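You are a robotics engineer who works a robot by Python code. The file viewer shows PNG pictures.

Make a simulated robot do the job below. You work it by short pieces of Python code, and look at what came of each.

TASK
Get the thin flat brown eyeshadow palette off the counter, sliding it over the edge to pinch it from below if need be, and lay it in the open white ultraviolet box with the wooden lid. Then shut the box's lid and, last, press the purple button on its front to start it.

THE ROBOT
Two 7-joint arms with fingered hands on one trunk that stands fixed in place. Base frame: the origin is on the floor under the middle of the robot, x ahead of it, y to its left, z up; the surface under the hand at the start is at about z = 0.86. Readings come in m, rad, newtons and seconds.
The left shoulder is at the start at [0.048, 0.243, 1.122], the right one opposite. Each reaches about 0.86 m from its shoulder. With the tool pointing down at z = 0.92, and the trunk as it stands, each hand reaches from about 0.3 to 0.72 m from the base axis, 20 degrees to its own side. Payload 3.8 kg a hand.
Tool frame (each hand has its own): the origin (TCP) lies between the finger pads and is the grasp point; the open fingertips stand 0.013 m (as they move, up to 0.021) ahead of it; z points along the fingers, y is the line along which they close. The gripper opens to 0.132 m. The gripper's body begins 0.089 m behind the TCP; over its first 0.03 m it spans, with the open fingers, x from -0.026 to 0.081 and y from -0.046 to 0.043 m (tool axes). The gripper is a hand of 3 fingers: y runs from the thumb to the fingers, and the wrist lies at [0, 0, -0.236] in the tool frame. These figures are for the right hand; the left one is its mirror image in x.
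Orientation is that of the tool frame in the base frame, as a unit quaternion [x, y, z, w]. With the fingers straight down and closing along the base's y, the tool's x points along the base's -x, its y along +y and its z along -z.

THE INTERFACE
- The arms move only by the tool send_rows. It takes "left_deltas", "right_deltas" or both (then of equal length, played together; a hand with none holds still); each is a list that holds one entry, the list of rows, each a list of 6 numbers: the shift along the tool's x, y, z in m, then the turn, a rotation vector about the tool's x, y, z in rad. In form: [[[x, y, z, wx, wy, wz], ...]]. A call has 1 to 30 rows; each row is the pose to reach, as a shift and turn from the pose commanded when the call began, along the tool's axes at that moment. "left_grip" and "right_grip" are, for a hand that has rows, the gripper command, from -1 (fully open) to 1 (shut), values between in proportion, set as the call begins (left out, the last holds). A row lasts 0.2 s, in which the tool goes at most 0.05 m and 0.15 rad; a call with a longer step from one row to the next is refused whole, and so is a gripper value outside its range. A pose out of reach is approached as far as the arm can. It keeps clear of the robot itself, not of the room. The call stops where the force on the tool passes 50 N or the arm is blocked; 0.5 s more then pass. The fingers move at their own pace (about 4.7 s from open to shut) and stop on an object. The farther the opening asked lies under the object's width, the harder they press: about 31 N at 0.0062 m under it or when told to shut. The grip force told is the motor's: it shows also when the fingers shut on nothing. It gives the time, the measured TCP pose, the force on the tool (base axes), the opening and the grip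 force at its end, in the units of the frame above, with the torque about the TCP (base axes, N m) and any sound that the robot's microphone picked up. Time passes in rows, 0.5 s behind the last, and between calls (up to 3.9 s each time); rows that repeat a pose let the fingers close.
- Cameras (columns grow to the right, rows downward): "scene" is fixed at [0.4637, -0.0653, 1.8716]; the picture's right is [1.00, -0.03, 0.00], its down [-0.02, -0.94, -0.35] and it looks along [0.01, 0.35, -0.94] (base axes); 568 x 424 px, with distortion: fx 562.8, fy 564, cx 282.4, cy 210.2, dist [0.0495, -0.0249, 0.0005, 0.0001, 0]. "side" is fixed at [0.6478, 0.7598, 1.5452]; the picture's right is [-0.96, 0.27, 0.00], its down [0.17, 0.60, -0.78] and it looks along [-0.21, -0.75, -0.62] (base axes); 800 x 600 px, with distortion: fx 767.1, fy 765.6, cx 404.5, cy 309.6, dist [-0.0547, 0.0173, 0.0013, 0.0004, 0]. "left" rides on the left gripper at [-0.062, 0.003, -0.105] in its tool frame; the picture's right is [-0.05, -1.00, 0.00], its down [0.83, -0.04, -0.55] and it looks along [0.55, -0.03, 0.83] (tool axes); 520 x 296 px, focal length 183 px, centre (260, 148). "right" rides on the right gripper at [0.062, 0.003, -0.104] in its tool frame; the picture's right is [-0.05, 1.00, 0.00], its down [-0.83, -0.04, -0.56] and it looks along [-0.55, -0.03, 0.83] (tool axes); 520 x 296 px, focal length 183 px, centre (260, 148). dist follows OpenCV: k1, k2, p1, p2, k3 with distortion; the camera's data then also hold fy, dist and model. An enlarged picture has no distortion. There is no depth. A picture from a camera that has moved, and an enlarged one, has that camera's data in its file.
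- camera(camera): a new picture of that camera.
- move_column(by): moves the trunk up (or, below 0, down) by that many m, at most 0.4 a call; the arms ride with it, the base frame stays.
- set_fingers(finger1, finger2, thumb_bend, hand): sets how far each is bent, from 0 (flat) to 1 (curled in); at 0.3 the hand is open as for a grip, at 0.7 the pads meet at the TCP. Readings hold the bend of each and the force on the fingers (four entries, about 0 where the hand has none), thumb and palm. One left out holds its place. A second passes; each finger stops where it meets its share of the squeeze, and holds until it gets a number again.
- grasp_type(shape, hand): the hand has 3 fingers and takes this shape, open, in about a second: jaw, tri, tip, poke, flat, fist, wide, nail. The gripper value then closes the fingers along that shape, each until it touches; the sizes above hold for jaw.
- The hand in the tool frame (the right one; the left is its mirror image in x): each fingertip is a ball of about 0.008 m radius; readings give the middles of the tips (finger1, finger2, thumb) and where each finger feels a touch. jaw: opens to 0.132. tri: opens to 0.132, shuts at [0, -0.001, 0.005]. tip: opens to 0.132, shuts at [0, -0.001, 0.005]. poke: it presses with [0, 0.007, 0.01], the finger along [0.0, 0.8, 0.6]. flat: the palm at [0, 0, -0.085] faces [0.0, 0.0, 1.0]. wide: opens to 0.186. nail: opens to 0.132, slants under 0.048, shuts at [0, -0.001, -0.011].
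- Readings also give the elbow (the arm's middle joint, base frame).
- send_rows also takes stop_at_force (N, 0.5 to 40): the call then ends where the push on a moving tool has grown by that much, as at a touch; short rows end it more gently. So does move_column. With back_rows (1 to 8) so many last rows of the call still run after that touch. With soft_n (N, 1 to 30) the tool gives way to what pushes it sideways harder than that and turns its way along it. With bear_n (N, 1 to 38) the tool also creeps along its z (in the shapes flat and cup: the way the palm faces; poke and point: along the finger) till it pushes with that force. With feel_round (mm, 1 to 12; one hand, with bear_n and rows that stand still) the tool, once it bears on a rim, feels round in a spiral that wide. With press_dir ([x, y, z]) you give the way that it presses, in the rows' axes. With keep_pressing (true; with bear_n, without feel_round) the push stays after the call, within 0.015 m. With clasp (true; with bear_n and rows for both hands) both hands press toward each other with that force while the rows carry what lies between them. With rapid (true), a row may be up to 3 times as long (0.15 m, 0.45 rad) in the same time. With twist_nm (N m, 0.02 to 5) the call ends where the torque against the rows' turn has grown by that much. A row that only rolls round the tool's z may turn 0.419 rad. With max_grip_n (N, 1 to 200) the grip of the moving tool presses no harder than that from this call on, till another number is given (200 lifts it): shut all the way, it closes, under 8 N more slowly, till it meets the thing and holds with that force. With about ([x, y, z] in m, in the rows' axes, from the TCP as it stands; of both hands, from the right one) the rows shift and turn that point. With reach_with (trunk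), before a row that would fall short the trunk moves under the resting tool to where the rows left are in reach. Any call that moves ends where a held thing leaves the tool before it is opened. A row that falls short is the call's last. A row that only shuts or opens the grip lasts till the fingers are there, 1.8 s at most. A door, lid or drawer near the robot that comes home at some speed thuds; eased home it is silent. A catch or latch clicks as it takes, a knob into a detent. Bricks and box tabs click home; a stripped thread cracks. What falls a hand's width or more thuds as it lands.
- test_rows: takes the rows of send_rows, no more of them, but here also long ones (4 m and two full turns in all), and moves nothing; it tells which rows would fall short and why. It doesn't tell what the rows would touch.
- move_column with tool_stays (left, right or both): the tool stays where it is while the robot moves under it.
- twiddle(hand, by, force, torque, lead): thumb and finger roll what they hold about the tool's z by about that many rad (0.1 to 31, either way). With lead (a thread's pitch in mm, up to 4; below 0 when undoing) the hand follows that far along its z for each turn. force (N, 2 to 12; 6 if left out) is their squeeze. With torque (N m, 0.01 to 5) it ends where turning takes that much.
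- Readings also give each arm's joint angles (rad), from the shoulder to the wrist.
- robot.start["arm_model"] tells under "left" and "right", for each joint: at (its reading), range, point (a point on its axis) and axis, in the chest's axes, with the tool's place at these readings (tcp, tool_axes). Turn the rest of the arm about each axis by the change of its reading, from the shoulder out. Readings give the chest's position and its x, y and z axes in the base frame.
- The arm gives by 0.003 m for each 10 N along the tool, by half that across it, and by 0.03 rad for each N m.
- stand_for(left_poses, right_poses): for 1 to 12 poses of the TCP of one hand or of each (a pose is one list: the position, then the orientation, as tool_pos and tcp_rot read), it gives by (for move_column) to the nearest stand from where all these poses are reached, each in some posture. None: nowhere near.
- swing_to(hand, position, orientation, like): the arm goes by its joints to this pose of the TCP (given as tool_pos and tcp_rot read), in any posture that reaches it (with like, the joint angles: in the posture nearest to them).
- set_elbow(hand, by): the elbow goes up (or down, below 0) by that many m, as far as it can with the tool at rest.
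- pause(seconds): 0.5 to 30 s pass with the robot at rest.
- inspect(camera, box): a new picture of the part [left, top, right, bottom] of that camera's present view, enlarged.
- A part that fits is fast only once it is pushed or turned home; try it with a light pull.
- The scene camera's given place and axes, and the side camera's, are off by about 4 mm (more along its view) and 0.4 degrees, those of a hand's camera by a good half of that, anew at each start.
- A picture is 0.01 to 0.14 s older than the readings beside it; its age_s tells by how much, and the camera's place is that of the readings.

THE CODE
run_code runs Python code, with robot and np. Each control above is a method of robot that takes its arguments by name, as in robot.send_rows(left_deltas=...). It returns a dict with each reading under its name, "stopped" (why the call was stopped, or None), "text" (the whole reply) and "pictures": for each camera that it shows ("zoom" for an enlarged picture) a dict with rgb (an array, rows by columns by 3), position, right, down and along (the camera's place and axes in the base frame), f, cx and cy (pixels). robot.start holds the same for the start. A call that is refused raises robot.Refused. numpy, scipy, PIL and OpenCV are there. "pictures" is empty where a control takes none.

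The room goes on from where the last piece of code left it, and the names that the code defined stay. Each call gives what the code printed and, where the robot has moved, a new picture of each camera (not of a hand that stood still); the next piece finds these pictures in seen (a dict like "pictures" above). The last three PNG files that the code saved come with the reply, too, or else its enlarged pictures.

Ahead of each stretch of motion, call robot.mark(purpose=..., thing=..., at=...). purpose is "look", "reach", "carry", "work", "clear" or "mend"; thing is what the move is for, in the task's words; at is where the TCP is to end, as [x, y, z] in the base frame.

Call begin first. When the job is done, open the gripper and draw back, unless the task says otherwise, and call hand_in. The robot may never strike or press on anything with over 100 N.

Request:
begin()

```text
The code runs in /workdir/runs/start0.
t: 0.0
left_tool_pos: [0.3208, 0.3009, 1.2417]
left_tcp_rot: [0.0, 1.0, 0.0, 0.0]
left_force: [0.5, 0.4, 0.3]
left_moment: [-0.03, -0.01, -0.02]
left_width: 0.1317
left_grip_force: 0.0
left_shape: jaw
left_bend: [0.3, 0.3, 0.3]
left_finger forces: [0.0, 0.0, 0.0, 0.1, 0.1, 0.0]
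left_fingertips: [[-0.0121, 0.0738, 0.0051], [0.0116, 0.074, 0.0052], [0.0005, -0.0743, 0.0037]]
left_joint angles: [0.368, 2.361, 0.621, 1.716, -0.654, 1.895, -0.901]
left_elbow: [0.0922, 0.4579, 1.3586]
right_tool_pos: [0.436, -0.0564, 1.2405]
right_tcp_rot: [0.002, 1.0, 0.0, -0.001]
right_force: [0.1, -0.1, -0.5]
right_moment: [0.01, 0.01, -0.01]
right_width: 0.1316
right_grip_force: 0.2
right_shape: jaw
right_bend: [0.3, 0.3, 0.3]
right_finger forces: [0.1, 0.0, 0.1, 0.0, 0.1, 0.1]
right_fingertips: [[0.012, 0.0742, 0.0044], [-0.0111, 0.0734, 0.0059], [-0.0002, -0.0749, 0.0034]]
right_joint angles: [2.754, 0.853, -1.74, 1.337, -0.745, 1.765, 2.594]
right_elbow: [0.2698, -0.2878, 1.3959]
trunk travel left (down, up): [-0.427, 0.055]
chest position: [0.0223, 0.0006, 1.13]
chest axes: [[0.9415, -0.0002, -0.337], [0.0002, 1.0, 0.0], [0.337, -0.0001, 0.9415]]
at 0 s; pictures: scene, right, left, side
```

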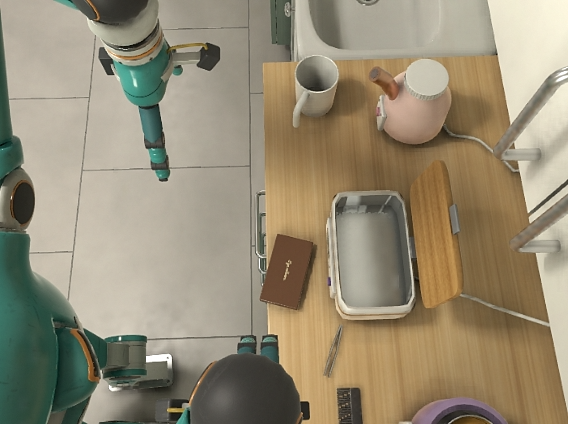

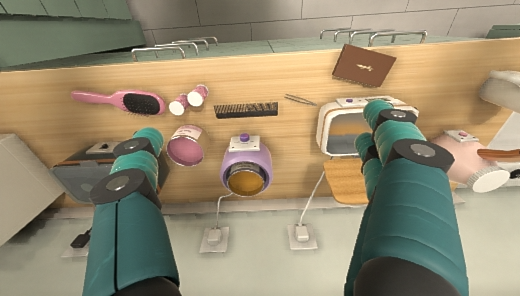

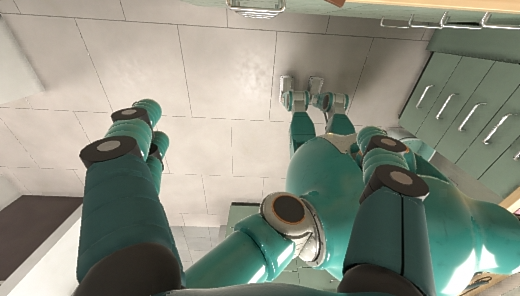

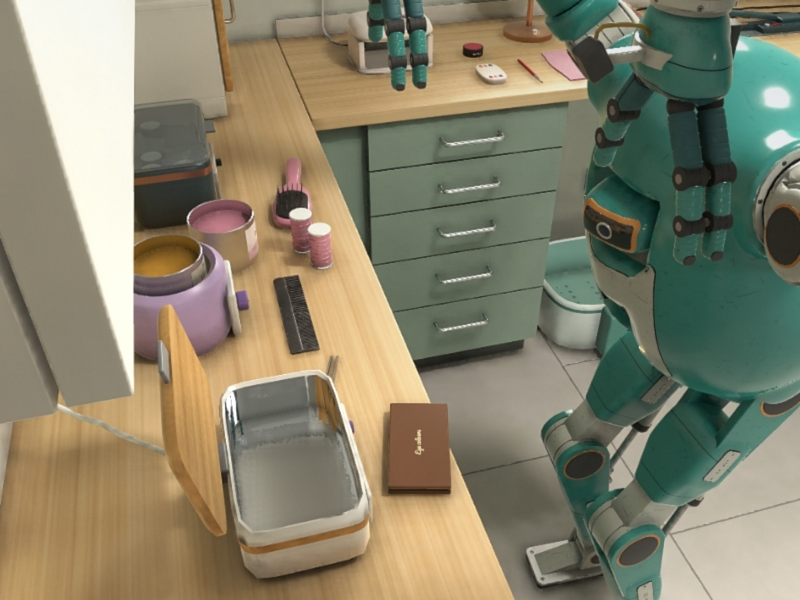

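```python
from PIL import Image
import cv2
print(robot.start.keys())
print(robot.start['arm_model'])
def save(p,name):
    Image.fromarray(p['rgb']).save(name)
Z={}
for n,c,b in [('a','scene',[240,170,400,330]),('b','side',[330,370,490,520]),('c','side',[130,280,400,600])]:
    r=robot.inspect(camera=c,box=b); Z[n]=r['pictures']['zoom']; save(Z[n],n+'.png')
    print({k:v for k,v in Z[n].items() if k!='rgb'},Z[n]['rgb'].shape)
```

```text
dict_keys(['stopped', 'text', 't', 'left_tool_pos', 'left_tcp_rot', 'left_force', 'left_moment', 'left_width', 'left_grip_force', 'left_shape', 'left_bend', 'left_finger forces', 'left_fingertips', 'left_joint angles', 'left_elbow', 'right_tool_pos', 'right_tcp_rot', 'right_force', 'right_moment', 'right_width', 'right_grip_force', 'right_shape', 'right_bend', 'right_finger forces', 'right_fingertips', 'right_joint angles', 'right_elbow', 'trunk travel left (down, up)', 'chest position', 'chest axes', 'pictures', 'arm_model'])
{'left': {'at': [0.36914, 2.36178, 0.62099, 1.71566, -0.65397, 1.89578, -0.90129], 'range': [[-1.15192, 2.96706], [-0.40143, 2.56563], [-2.56563, 2.56563], [0.03491, 2.51327], [-2.86234, 2.86234], [-2.00713, 2.00713], [-3.00197, 3.00197]], 'point': [[0.02, 0.1739, 0.0], [0.0274, 0.2425, 0.0013], [0.0109, 0.3114, 0.0671], [-0.0105, 0.4577, 0.2402], [0.0433, 0.4205, 0.3154], [0.1631, 0.3015, 0.427], [0.1817, 0.3015, 0.3752]], 'axis': [[0.0, -0.9553, -0.2955], [0.9327, -0.1066, 0.3446], [0.1701, -0.7126, -0.6807], [0.8014, 0.5019, -0.3252], [-0.592, 0.5879, -0.5513], [0.5841, 0.7843, 0.2093], [-0.3373, 0.0, 0.9414]], 'slides': [False, False, False, False, False, False, False], 'tcp': [0.2428, 0.3015, 0.2045], 'tool_axes': [[-0.9414, -0.0003, -0.3373], [-0.0002, 1.0, -0.0001], [0.3373, 0.0, -0.9414]]}, 'right': {'at':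 [2.75343, 0.85329, -1.73974, 1.33675, -0.7456, 1.76523, 2.59391], 'range': [[-1.15192, 2.96706], [-0.40143, 2.56563], [-2.56563, 2.56563], [0.03491, 2.51327], [-2.86234, 2.86234], [-2.00713, 2.00713], [-3.00197, 3.00197]], 'point': [[0.02, -0.1739, 0.0], [0.0277, -0.2313, 0.0375], [0.0589, -0.2574, 0.1253], [0.1419, -0.2908, 0.3346], [0.1885, -0.2252, 0.3935], [0.2728, -0.056, 0.4656], [0.2914, -0.0559, 0.4138]], 'axis': [[0.0, -0.9553, 0.2955], [0.9256, -0.1118, -0.3616], [0.322, -0.2693, 0.9076], [-0.879, 0.271, 0.3923], [0.4167, 0.8365, 0.3559], [-0.8029, 0.5223, -0.2872], [0.3376, 0.0013, -0.9413]], 'slides': [False, False, False, False, False, False, False], 'tcp': [0.3526, -0.0557, 0.2431], 'tool_axes': [[-0.9413, 0.0018, -0.3376], [0.0012, 1.0, 0.0018], [0.3376, 0.0013, -0.9413]]}}
{'position': array([ 0.4637, -0.0653,  1.8716]), 'right': array([ 0.9997, -0.025 ,  0.    ]), 'down': array([-0.0234, -0.9364, -0.3502]), 'along': array([ 0.0087,  0.3501, -0.9367]), 'f': 1488.2, 'cx': 184.8, 'cy': 105.9, 'age_s': 0.061} (421, 568, 3)
{'position': array([0.6478, 0.7598, 1.5452]), 'right': array([-0.9628,  0.2701,  0.    ]), 'down': array([ 0.1684,  0.6003, -0.7818]), 'along': array([-0.2112, -0.7528, -0.6235]), 'f': 3057.0, 'cx': 378.1, 'cy': -241.4, 'age_s': 0.097} (602, 800, 3)
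{'position': array([0.6478, 0.7598, 1.5452]), 'right': array([-0.9628,  0.2701,  0.    ]), 'down': array([ 0.1684,  0.6003, -0.7818]), 'along': array([-0.2112, -0.7528, -0.6235]), 'f': 1421.9, 'cx': 662.0, 'cy': 55.6, 'age_s': 0.097} (602, 800, 3)
at 0 s; pictures: a.png, b.png, c.png
```

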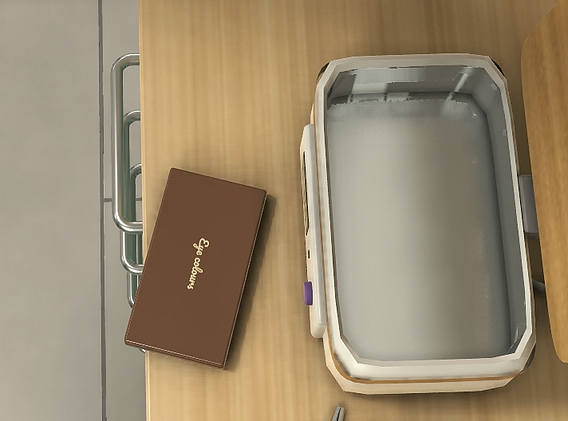

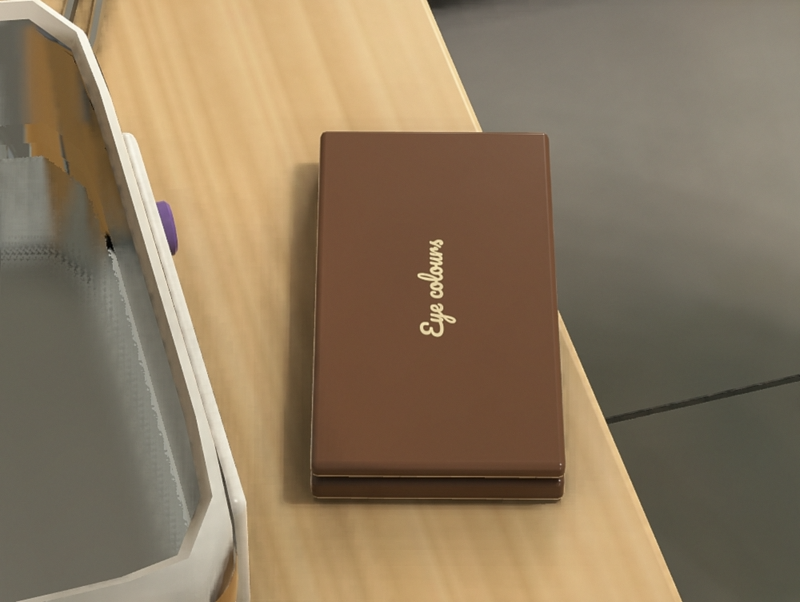

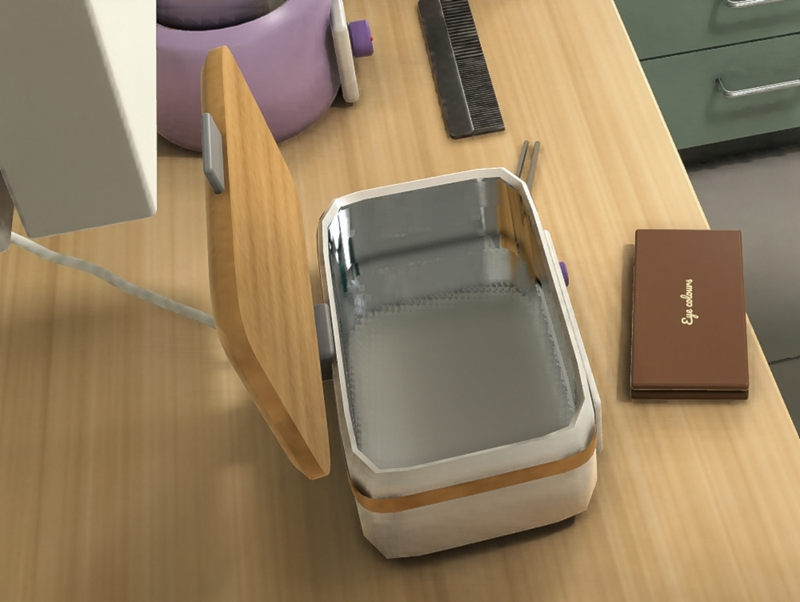

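```python
from scipy.spatial.transform import Rotation as R
np.set_printoptions(precision=4,suppress=True)
def ray(p,u,v):
    if 'dist' in p and p['dist'] is not None:
        K=np.array([[p['f'],0,p['cx']],[0,p.get('fy',p['f']),p['cy']],[0,0,1.]])
        x,y=cv2.undistortPoints(np.array([[[u,v]]],float),K,np.array(p['dist'],float))[0,0]
    else:
        x=(u-p['cx'])/p['f']; y=(v-p['cy'])/p['f']
    d=np.array(p['along'])+x*np.array(p['right'])+y*np.array(p['down'])
    return np.array(p['position'],float),d/np.linalg.norm(d)
def onz(p,u,v,z):
    o,d=ray(p,u,v); return o+d*(z-o[2])/d[2]
def tri(*obs):
    A=np.zeros((3,3));b=np.zeros(3);rs=[ray(*o) for o in obs]
    for o,d in rs:
        M=np.eye(3)-np.outer(d,d);A+=M;b+=M@o
    x=np.linalg.solve(A,b)
    return x,[round(float(np.linalg.norm(np.cross(x-o,d))),4) for o,d in rs]
def proj(p,X):
    d=np.array(X)-p['position']; z=d@p['along']; x=d@p['right']/z; y=d@p['down']/z
    if 'dist' in p and p['dist'] is not None:
        k1,k2,p1,p2,k3=p['dist']; r2=x*x+y*y; s=1+k1*r2+k2*r2**2+k3*r2**3
        x,y=x*s+2*p1*x*y+p2*(r2+2*x*x), y*s+p1*(r2+2*y*y)+2*p2*x*y
    return np.array([p['cx']+p['f']*x,p['cy']+p.get('fy',p['f'])*y])
a,b,c=Z['a'],Z['b'],Z['c']
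for s,t in [((170,167),(565,472)),((267,190),(312,472)),((223,365),(321,132)),((124,340),(549,133))]:
    print(tri((a,*s),(b,*t)))
for n,cam,bx in [('d','right',[310,20,430,110]),('e','right',[300,80,440,220]),('f','scene',[380,140,500,320])]:
    r=robot.inspect(camera=cam,box=bx); Z[n]=r['pictures']['zoom']; save(Z[n],n+'.png')
    print({k:v for k,v in Z[n].items() if k!='rgb'},Z[n]['rgb'].shape)
```

```text
(array([0.4585, 0.2627, 0.874 ]), [0.003, 0.003])
(array([0.5255, 0.244 , 0.8742]), [0.0036, 0.0036])
(array([0.4905, 0.1216, 0.8757]), [0.0035, 0.0035])
(array([0.424 , 0.1405, 0.8753]), [0.0039, 0.0039])
{'position': array([ 0.3743, -0.0509,  1.3458]), 'right': array([ 0.0535,  0.9985, -0.0004]), 'down': array([ 0.8305, -0.0444,  0.5554]), 'along': array([ 0.5545, -0.0301, -0.8316]), 'f': 603.0, 'cx': -101.8, 'cy': 421.0, 'age_s': 0.035} (296, 520, 3)
{'position': array([ 0.3743, -0.0509,  1.3458]), 'right': array([ 0.0535,  0.9985, -0.0004]), 'down': array([ 0.8305, -0.0444,  0.5554]), 'along': array([ 0.5545, -0.0301, -0.8316]), 'f': 387.7, 'cx': 27.4, 'cy': 143.8, 'age_s': 0.035} (296, 520, 3)
{'position': array([ 0.4637, -0.0653,  1.8716]), 'right': array([ 0.9997, -0.025 ,  0.    ]), 'down': array([-0.0234, -0.9364, -0.3502]), 'along': array([ 0.0087,  0.3501, -0.9367]), 'f': 1323.9, 'cx': -84.7, 'cy': 164.3, 'age_s': 0.061} (421, 568, 3)
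at 0 s; pictures: d.png, e.png, f.png
```

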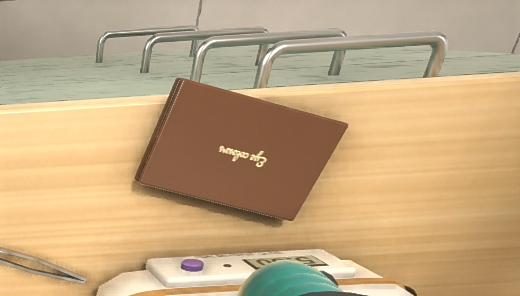

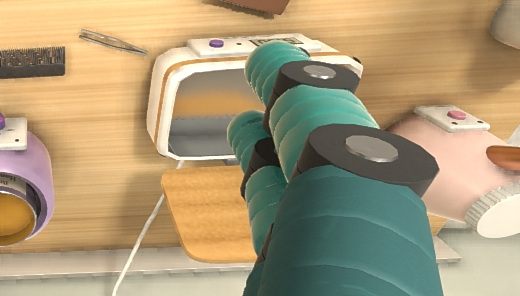

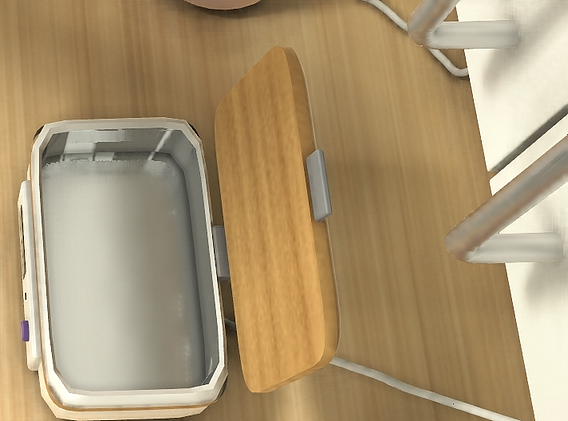

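```python
d,e,f=Z['d'],Z['e'],Z['f']
for s,t,u in [((170,167),(565,472),(348,123)),((267,190),(312,472),(293,219)),((223,365),(321,132),(141,179)),((124,340),(549,133),(184,78))]:
    print(tri((a,*s),(b,*t),(d,*u)), tri((a,*s),(d,*u))[0], tri((b,*t),(d,*u))[0])
print('button',tri((a,306,293),(b,172,227),(d,192,263)))
S=robot.start['pictures']
print({k:v for k,v in S['scene'].items() if k!='rgb'})
for n,cam,bx in [('g','scene',[320,180,420,330]),('h','side',[200,350,390,590]),('i','side',[130,295,260,545])]:
    r=robot.inspect(camera=cam,box=bx); Z[n]=r['pictures']['zoom']; 
    Image.fromarray(Z[n]['rgb']).resize((Z[n]['rgb'].shape[1]*2,Z[n]['rgb'].shape[0]*2),Image.LANCZOS).save(n+'.png')
```

```text
(array([0.4566, 0.263 , 0.8732]), [0.0049, 0.0012, 0.0038]) [0.4577 0.2667 0.8655] [0.4541 0.2632 0.8734]
(array([0.5233, 0.2446, 0.8731]), [0.0058, 0.0015, 0.0045]) [0.5262 0.2504 0.8604] [0.5203 0.2449 0.8735]
(array([0.4879, 0.1221, 0.8744]), [0.0061, 0.0013, 0.0052]) [0.4917 0.1293 0.8485] [0.4848 0.1225 0.8748]
(array([0.4221, 0.1407, 0.8746]), [0.0057, 0.002, 0.0037]) [0.4235 0.1453 0.8588] [0.4192 0.141  0.8749]
button (array([0.5451, 0.1651, 0.8939]), [0.0056, 0.0028, 0.0029])
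{'position': array([ 0.4637, -0.0653,  1.8716]), 'right': array([ 0.9997, -0.025 ,  0.    ]), 'down': array([-0.0234, -0.9364, -0.3502]), 'along': array([ 0.0087,  0.3501, -0.9367]), 'f': 562.8, 'cx': 282.4, 'cy': 210.2, 'fy': 564.0, 'dist': array([ 0.0495, -0.0249,  0.0005,  0.0001,  0.    ]), 'model': 'radial', 'age_s': 0.061}
at 0 s; pictures: g.png, h.png, i.png
```

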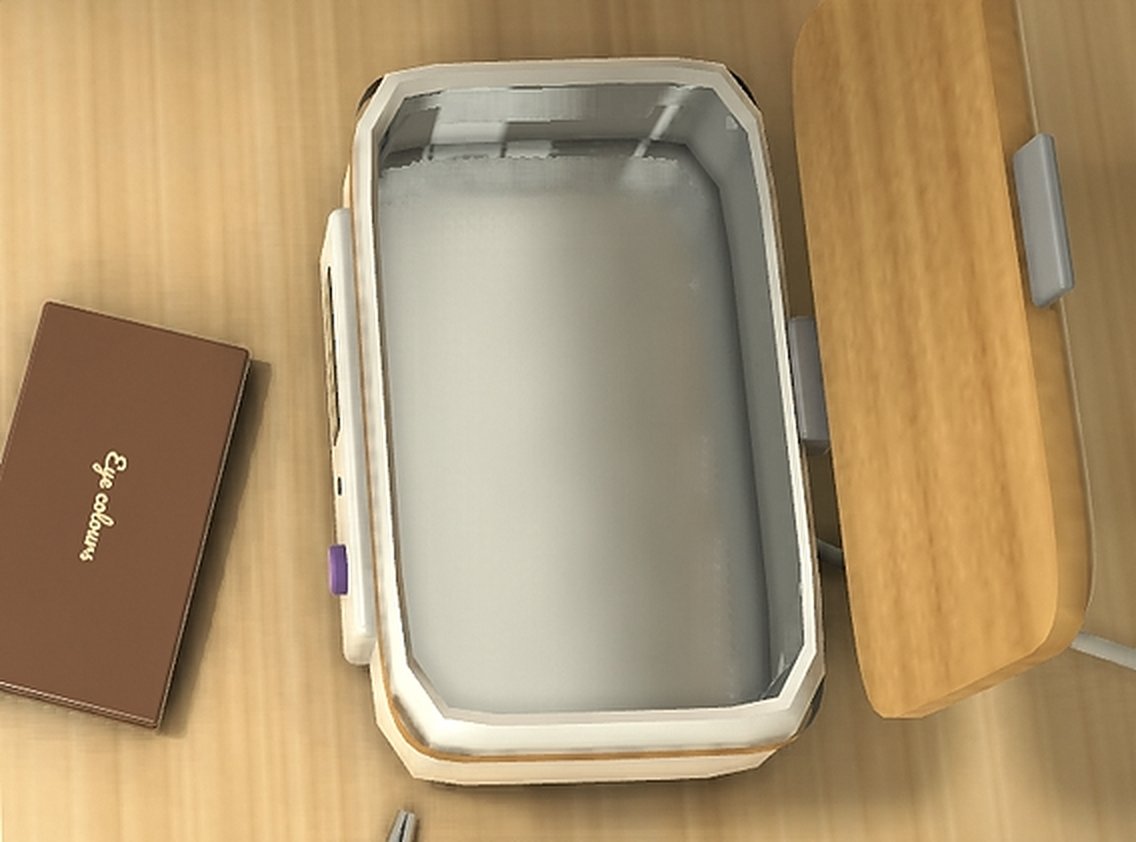

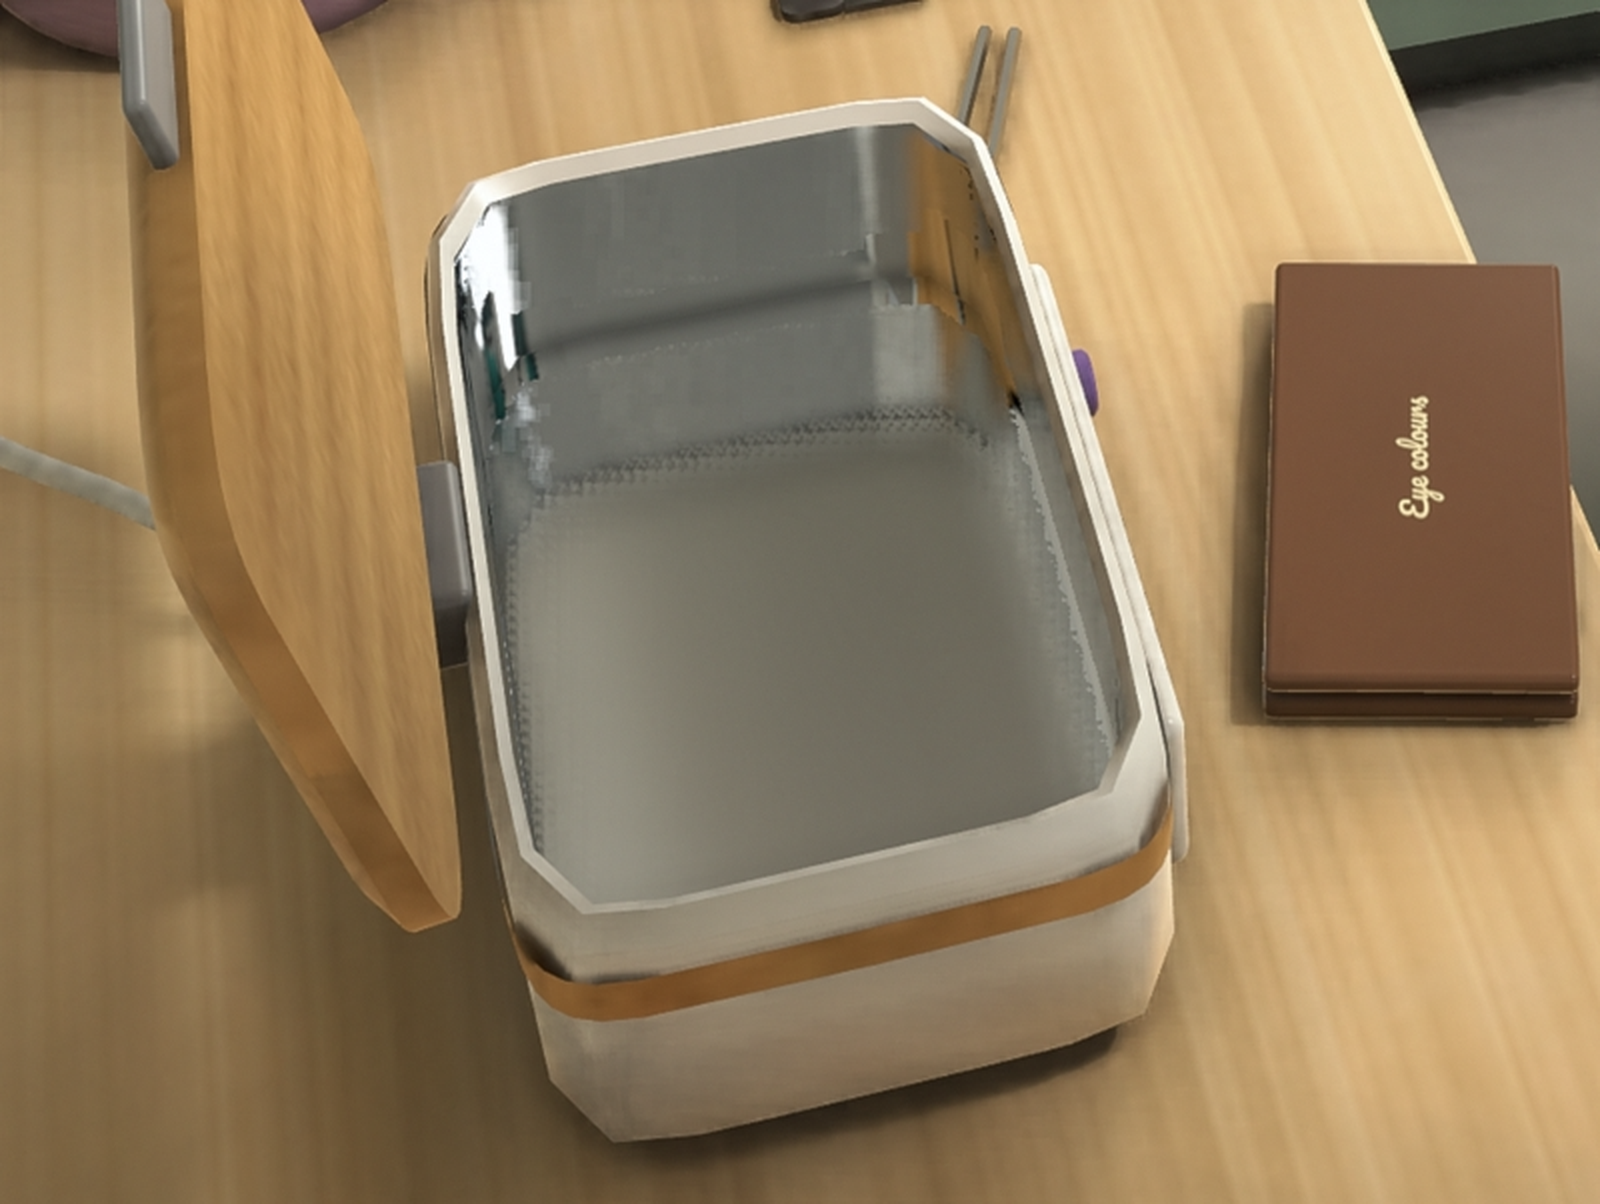

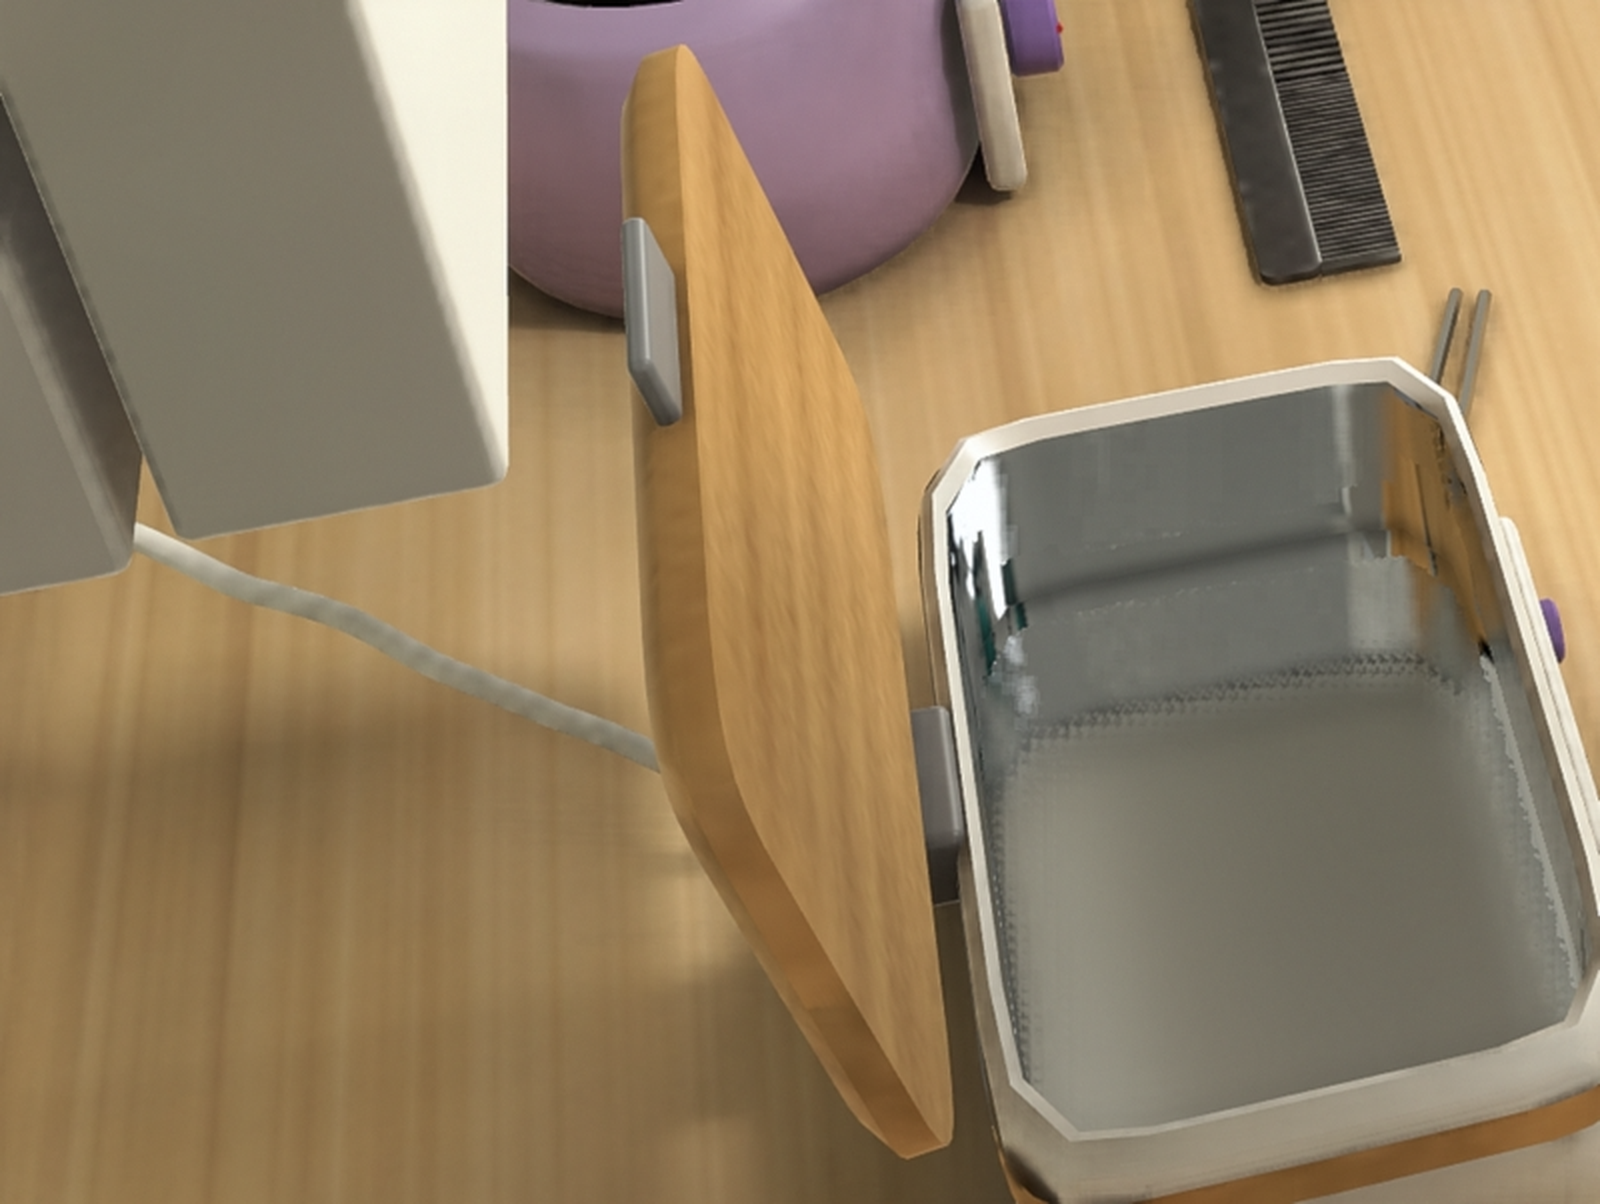

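```python
g,h,i=Z['g'],Z['h'],Z['i']
def T2(p,s,q,t): return tri((p,s[0]/2,s[1]/2),(q,t[0]/2,t[1]/2))
pts={'rim front-left a':((358,122),(1143,715)),'rim front-left b':((386,75),(1110,795)),'rim back-left b':((724,66),(583,912)),'rim back-left a':((757,108),(520,855)),
'rim back-right a':((818,655),(438,238)),'rim back-right b':((783,708),(472,182)),'rim front-right b':((437,718),(922,98)),'rim front-right a':((403,668),(982,140)),
'hinge left':((800,320),(455,600)),'hinge right':((812,440),(440,462))}
for k,(s,t) in pts.items(): print(k,T2(g,s,h,t))
pts={'tab top left':((1047,135),(637,365)),'tab top right':((1070,288),(632,220)),'tab base left':((1018,155),(672,422)),'lid right top corner':((1052,640),(684,46))}
for k,(s,t) in pts.items(): print(k,T2(g,s,i,t))
print('palette bottom', onz(b,312,499,0.86),onz(b,563,499,0.86))
print('edge',onz(a,139,0,0.86),onz(a,146,420,0.86),onz(b,428,0,0.86),onz(b,682,600,0.86),onz(d,0,106,0.86),onz(d,519,72,0.86))
print('tweezer tip',tri((g,404/2,812/2),(d,86,280)))
print('box bottom',onz(h,615/2,1142/2,0.865),onz(h,1143/2,1014/2,0.865))
print('floor', [onz(g,686/2,143/2,z) for z in (0.87,0.88,0.89,0.9)], [onz(g,720/2,188/2,z) for z in (0.87,0.88,0.89,0.9)])
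print('floor', [onz(h,915/2,272/2,z) for z in (0.87,0.88,0.89,0.9)])
for n,cam,bx in [('j','scene',[400,0,568,424]),('k','side',[0,0,400,600]),('l','right',[100,100,520,296])]:
    r=robot.inspect(camera=cam,box=bx); Z[n]=r['pictures']['zoom']; 
    Image.fromarray(Z[n]['rgb']).resize((Z[n]['rgb'].shape[1]*2,Z[n]['rgb'].shape[0]*2),Image.LANCZOS).save(n+'.png')
```

```text
rim front-left a (array([0.5606, 0.2965, 0.9413]), [0.0012, 0.0012])
rim front-left b (array([0.5707, 0.3125, 0.9403]), [0.001, 0.001])
rim back-left b (array([0.6743, 0.3123, 0.9424]), [0.0041, 0.0041])
rim back-left a (array([0.6837, 0.2973, 0.9434]), [0.0035, 0.0035])
rim back-right a (array([0.6845, 0.1243, 0.9403]), [0.004, 0.004])
rim back-right b (array([0.6741, 0.1088, 0.9401]), [0.0025, 0.0025])
rim front-right b (array([0.5713, 0.1087, 0.94  ]), [0.0033, 0.0033])
rim front-right a (array([0.5614, 0.1243, 0.9383]), [0.0043, 0.0043])
hinge left (array([0.6904, 0.2285, 0.9394]), [0.0039, 0.0039])
hinge right (array([0.6901, 0.1903, 0.9393]), [0.0039, 0.0039])
tab top left (array([0.7249, 0.2312, 1.0875]), [0.0034, 0.0034])
tab top right (array([0.725 , 0.1887, 1.0872]), [0.0037, 0.0037])
tab base left (array([0.7215, 0.2314, 1.0723]), [0.0034, 0.0034])
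lid right top corner (array([0.7163, 0.1018, 1.062 ]), [0.0034, 0.0034])
palette bottom [0.5217 0.2429 0.86  ] [0.4551 0.2616 0.86  ]
edge [0.4411 0.3979 0.86  ] [0.4414 0.088  0.86  ] [0.4342 0.0588 0.86  ] [0.4349 0.3017 0.86  ] [0.4305 0.0191 0.86  ] [0.4286 0.3802 0.86  ]
tweezer tip (array([0.5722, 0.0985, 0.844 ]), [0.0028, 0.0028])
box bottom [0.6735 0.3119 0.865 ] [0.5656 0.3118 0.865 ]
floor [array([0.6796, 0.3136, 0.87  ]), array([0.6775, 0.3098, 0.88  ]), array([0.6753, 0.306 , 0.89  ]), array([0.6732, 0.3022, 0.9   ])] [array([0.6895, 0.2971, 0.87  ]), array([0.6873, 0.2935, 0.88  ]), array([0.685 , 0.2899, 0.89  ]), array([0.6828, 0.2863, 0.9   ])]
floor [array([0.5722, 0.0958, 0.87  ]), array([0.5734, 0.1056, 0.88  ]), array([0.5745, 0.1155, 0.89  ]), array([0.5756, 0.1253, 0.9   ])]
at 0 s; pictures: j.png, k.png, l.png
```

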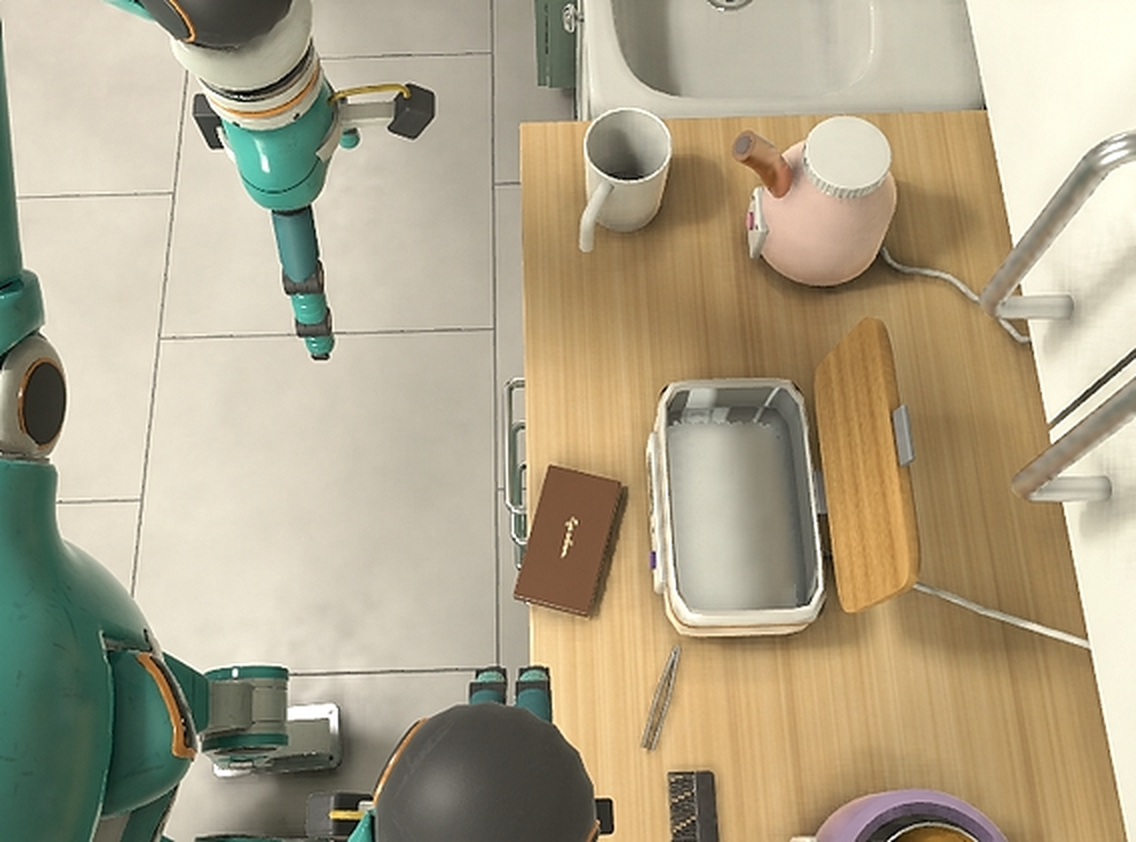

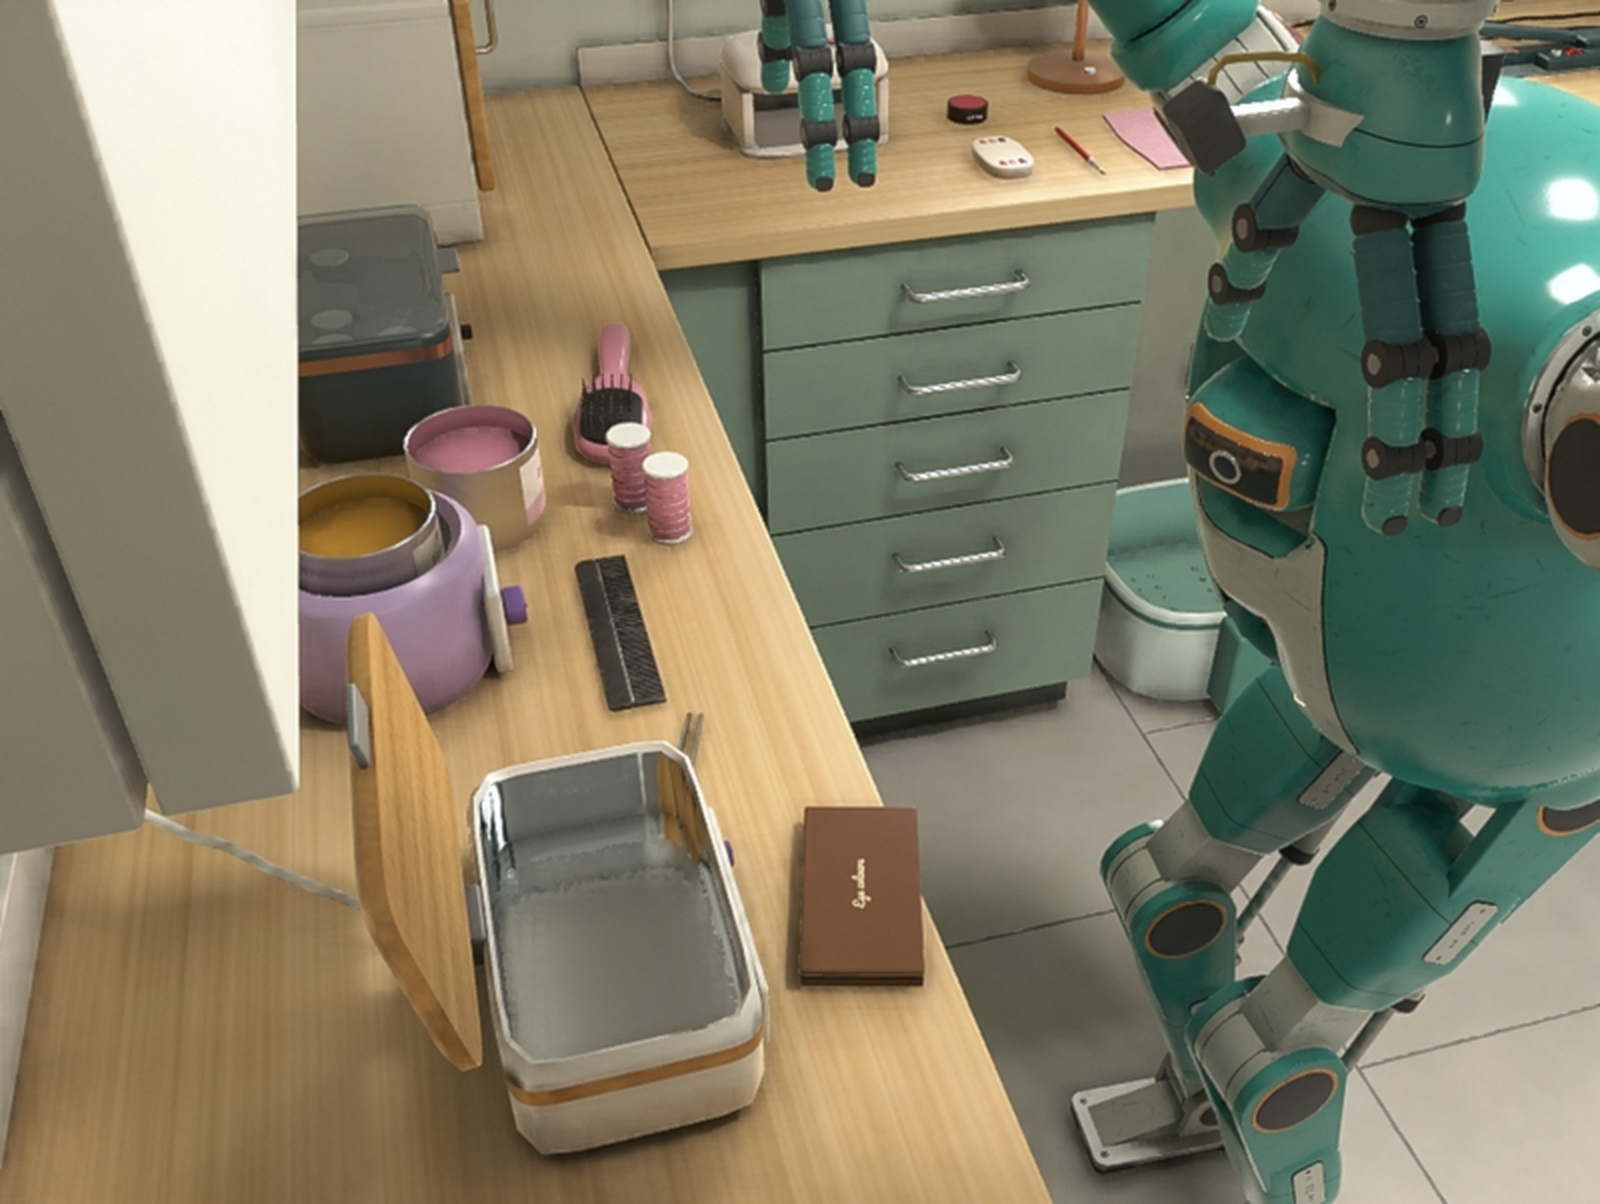

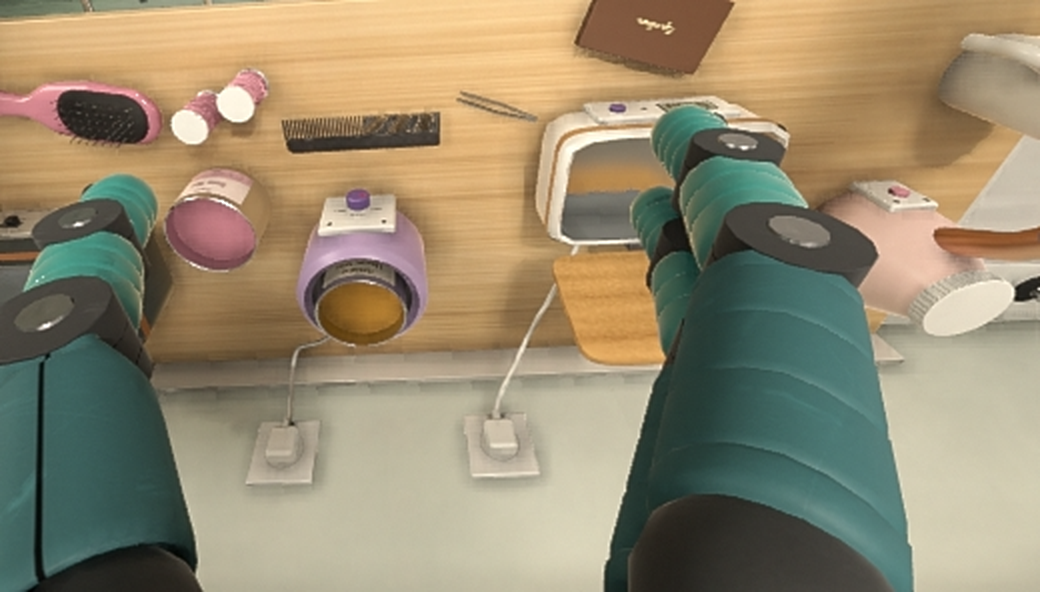

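```python
j,k=Z['j'],Z['k']
def plane(p,s,t):
    o,d1=ray(p,*s);_,d2=ray(p,*t);n=np.cross(d1,d2);n/=np.linalg.norm(n);return n,n@o
n1,c1=plane(j,(966/2,0),(1128/2,840/2)); n2,c2=plane(k,(296/2,10/2),(298/2,780/2))
for y in (0,0.2,0.5): print('cupboard edge',np.linalg.solve(np.array([n1,n2,[0,1,0]]),[c1,c2,y]))
print('handles',[onz(j,1020/2,487/2,z) for z in (1.35,1.4,1.45)],[onz(j,988/2,305/2,z) for z in (1.35,1.4,1.45)])
st=robot.start
def tips(r,hand):
    return np.array(r[hand+'_tool_pos'])+R.from_quat(r[hand+'_tcp_rot']).apply(np.array(r[hand+'_fingertips']))
def zoom(n,cam,bx,marks=(),sc=2):
    r=robot.inspect(camera=cam,box=bx); Z[n]=p=r['pictures']['zoom']
    im=cv2.resize(p['rgb'],None,fx=sc,fy=sc,interpolation=cv2.INTER_CUBIC)
    for m in marks:
        u=(proj(p,m)+0.5)*sc-0.5
        cv2.drawMarker(im,(int(round(u[0])),int(round(u[1]))),(255,0,0),cv2.MARKER_CROSS,12,1)
    Image.fromarray(im).save(n+'.png'); return p
M=list(tips(st,'left'))+list(tips(st,'right'))
zoom('m','side',[580,60,780,280],M,1);zoom('n','side',[340,0,470,100],M,1);zoom('o','scene',[110,90,210,190],M)
```

```text
cupboard edge [0.672  0.     1.4292]
cupboard edge [0.6729 0.2    1.4253]
cupboard edge [0.6743 0.5    1.4194]
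handles [array([0.6897, 0.0885, 1.35  ]), array([0.668 , 0.0738, 1.4   ]), array([0.6464, 0.059 , 1.45  ])] [array([0.6896, 0.1858, 1.35  ]), array([0.668 , 0.1617, 1.4   ]), array([0.6463, 0.1377, 1.45  ])]
at 0 s; pictures: m.png, n.png, o.png
```

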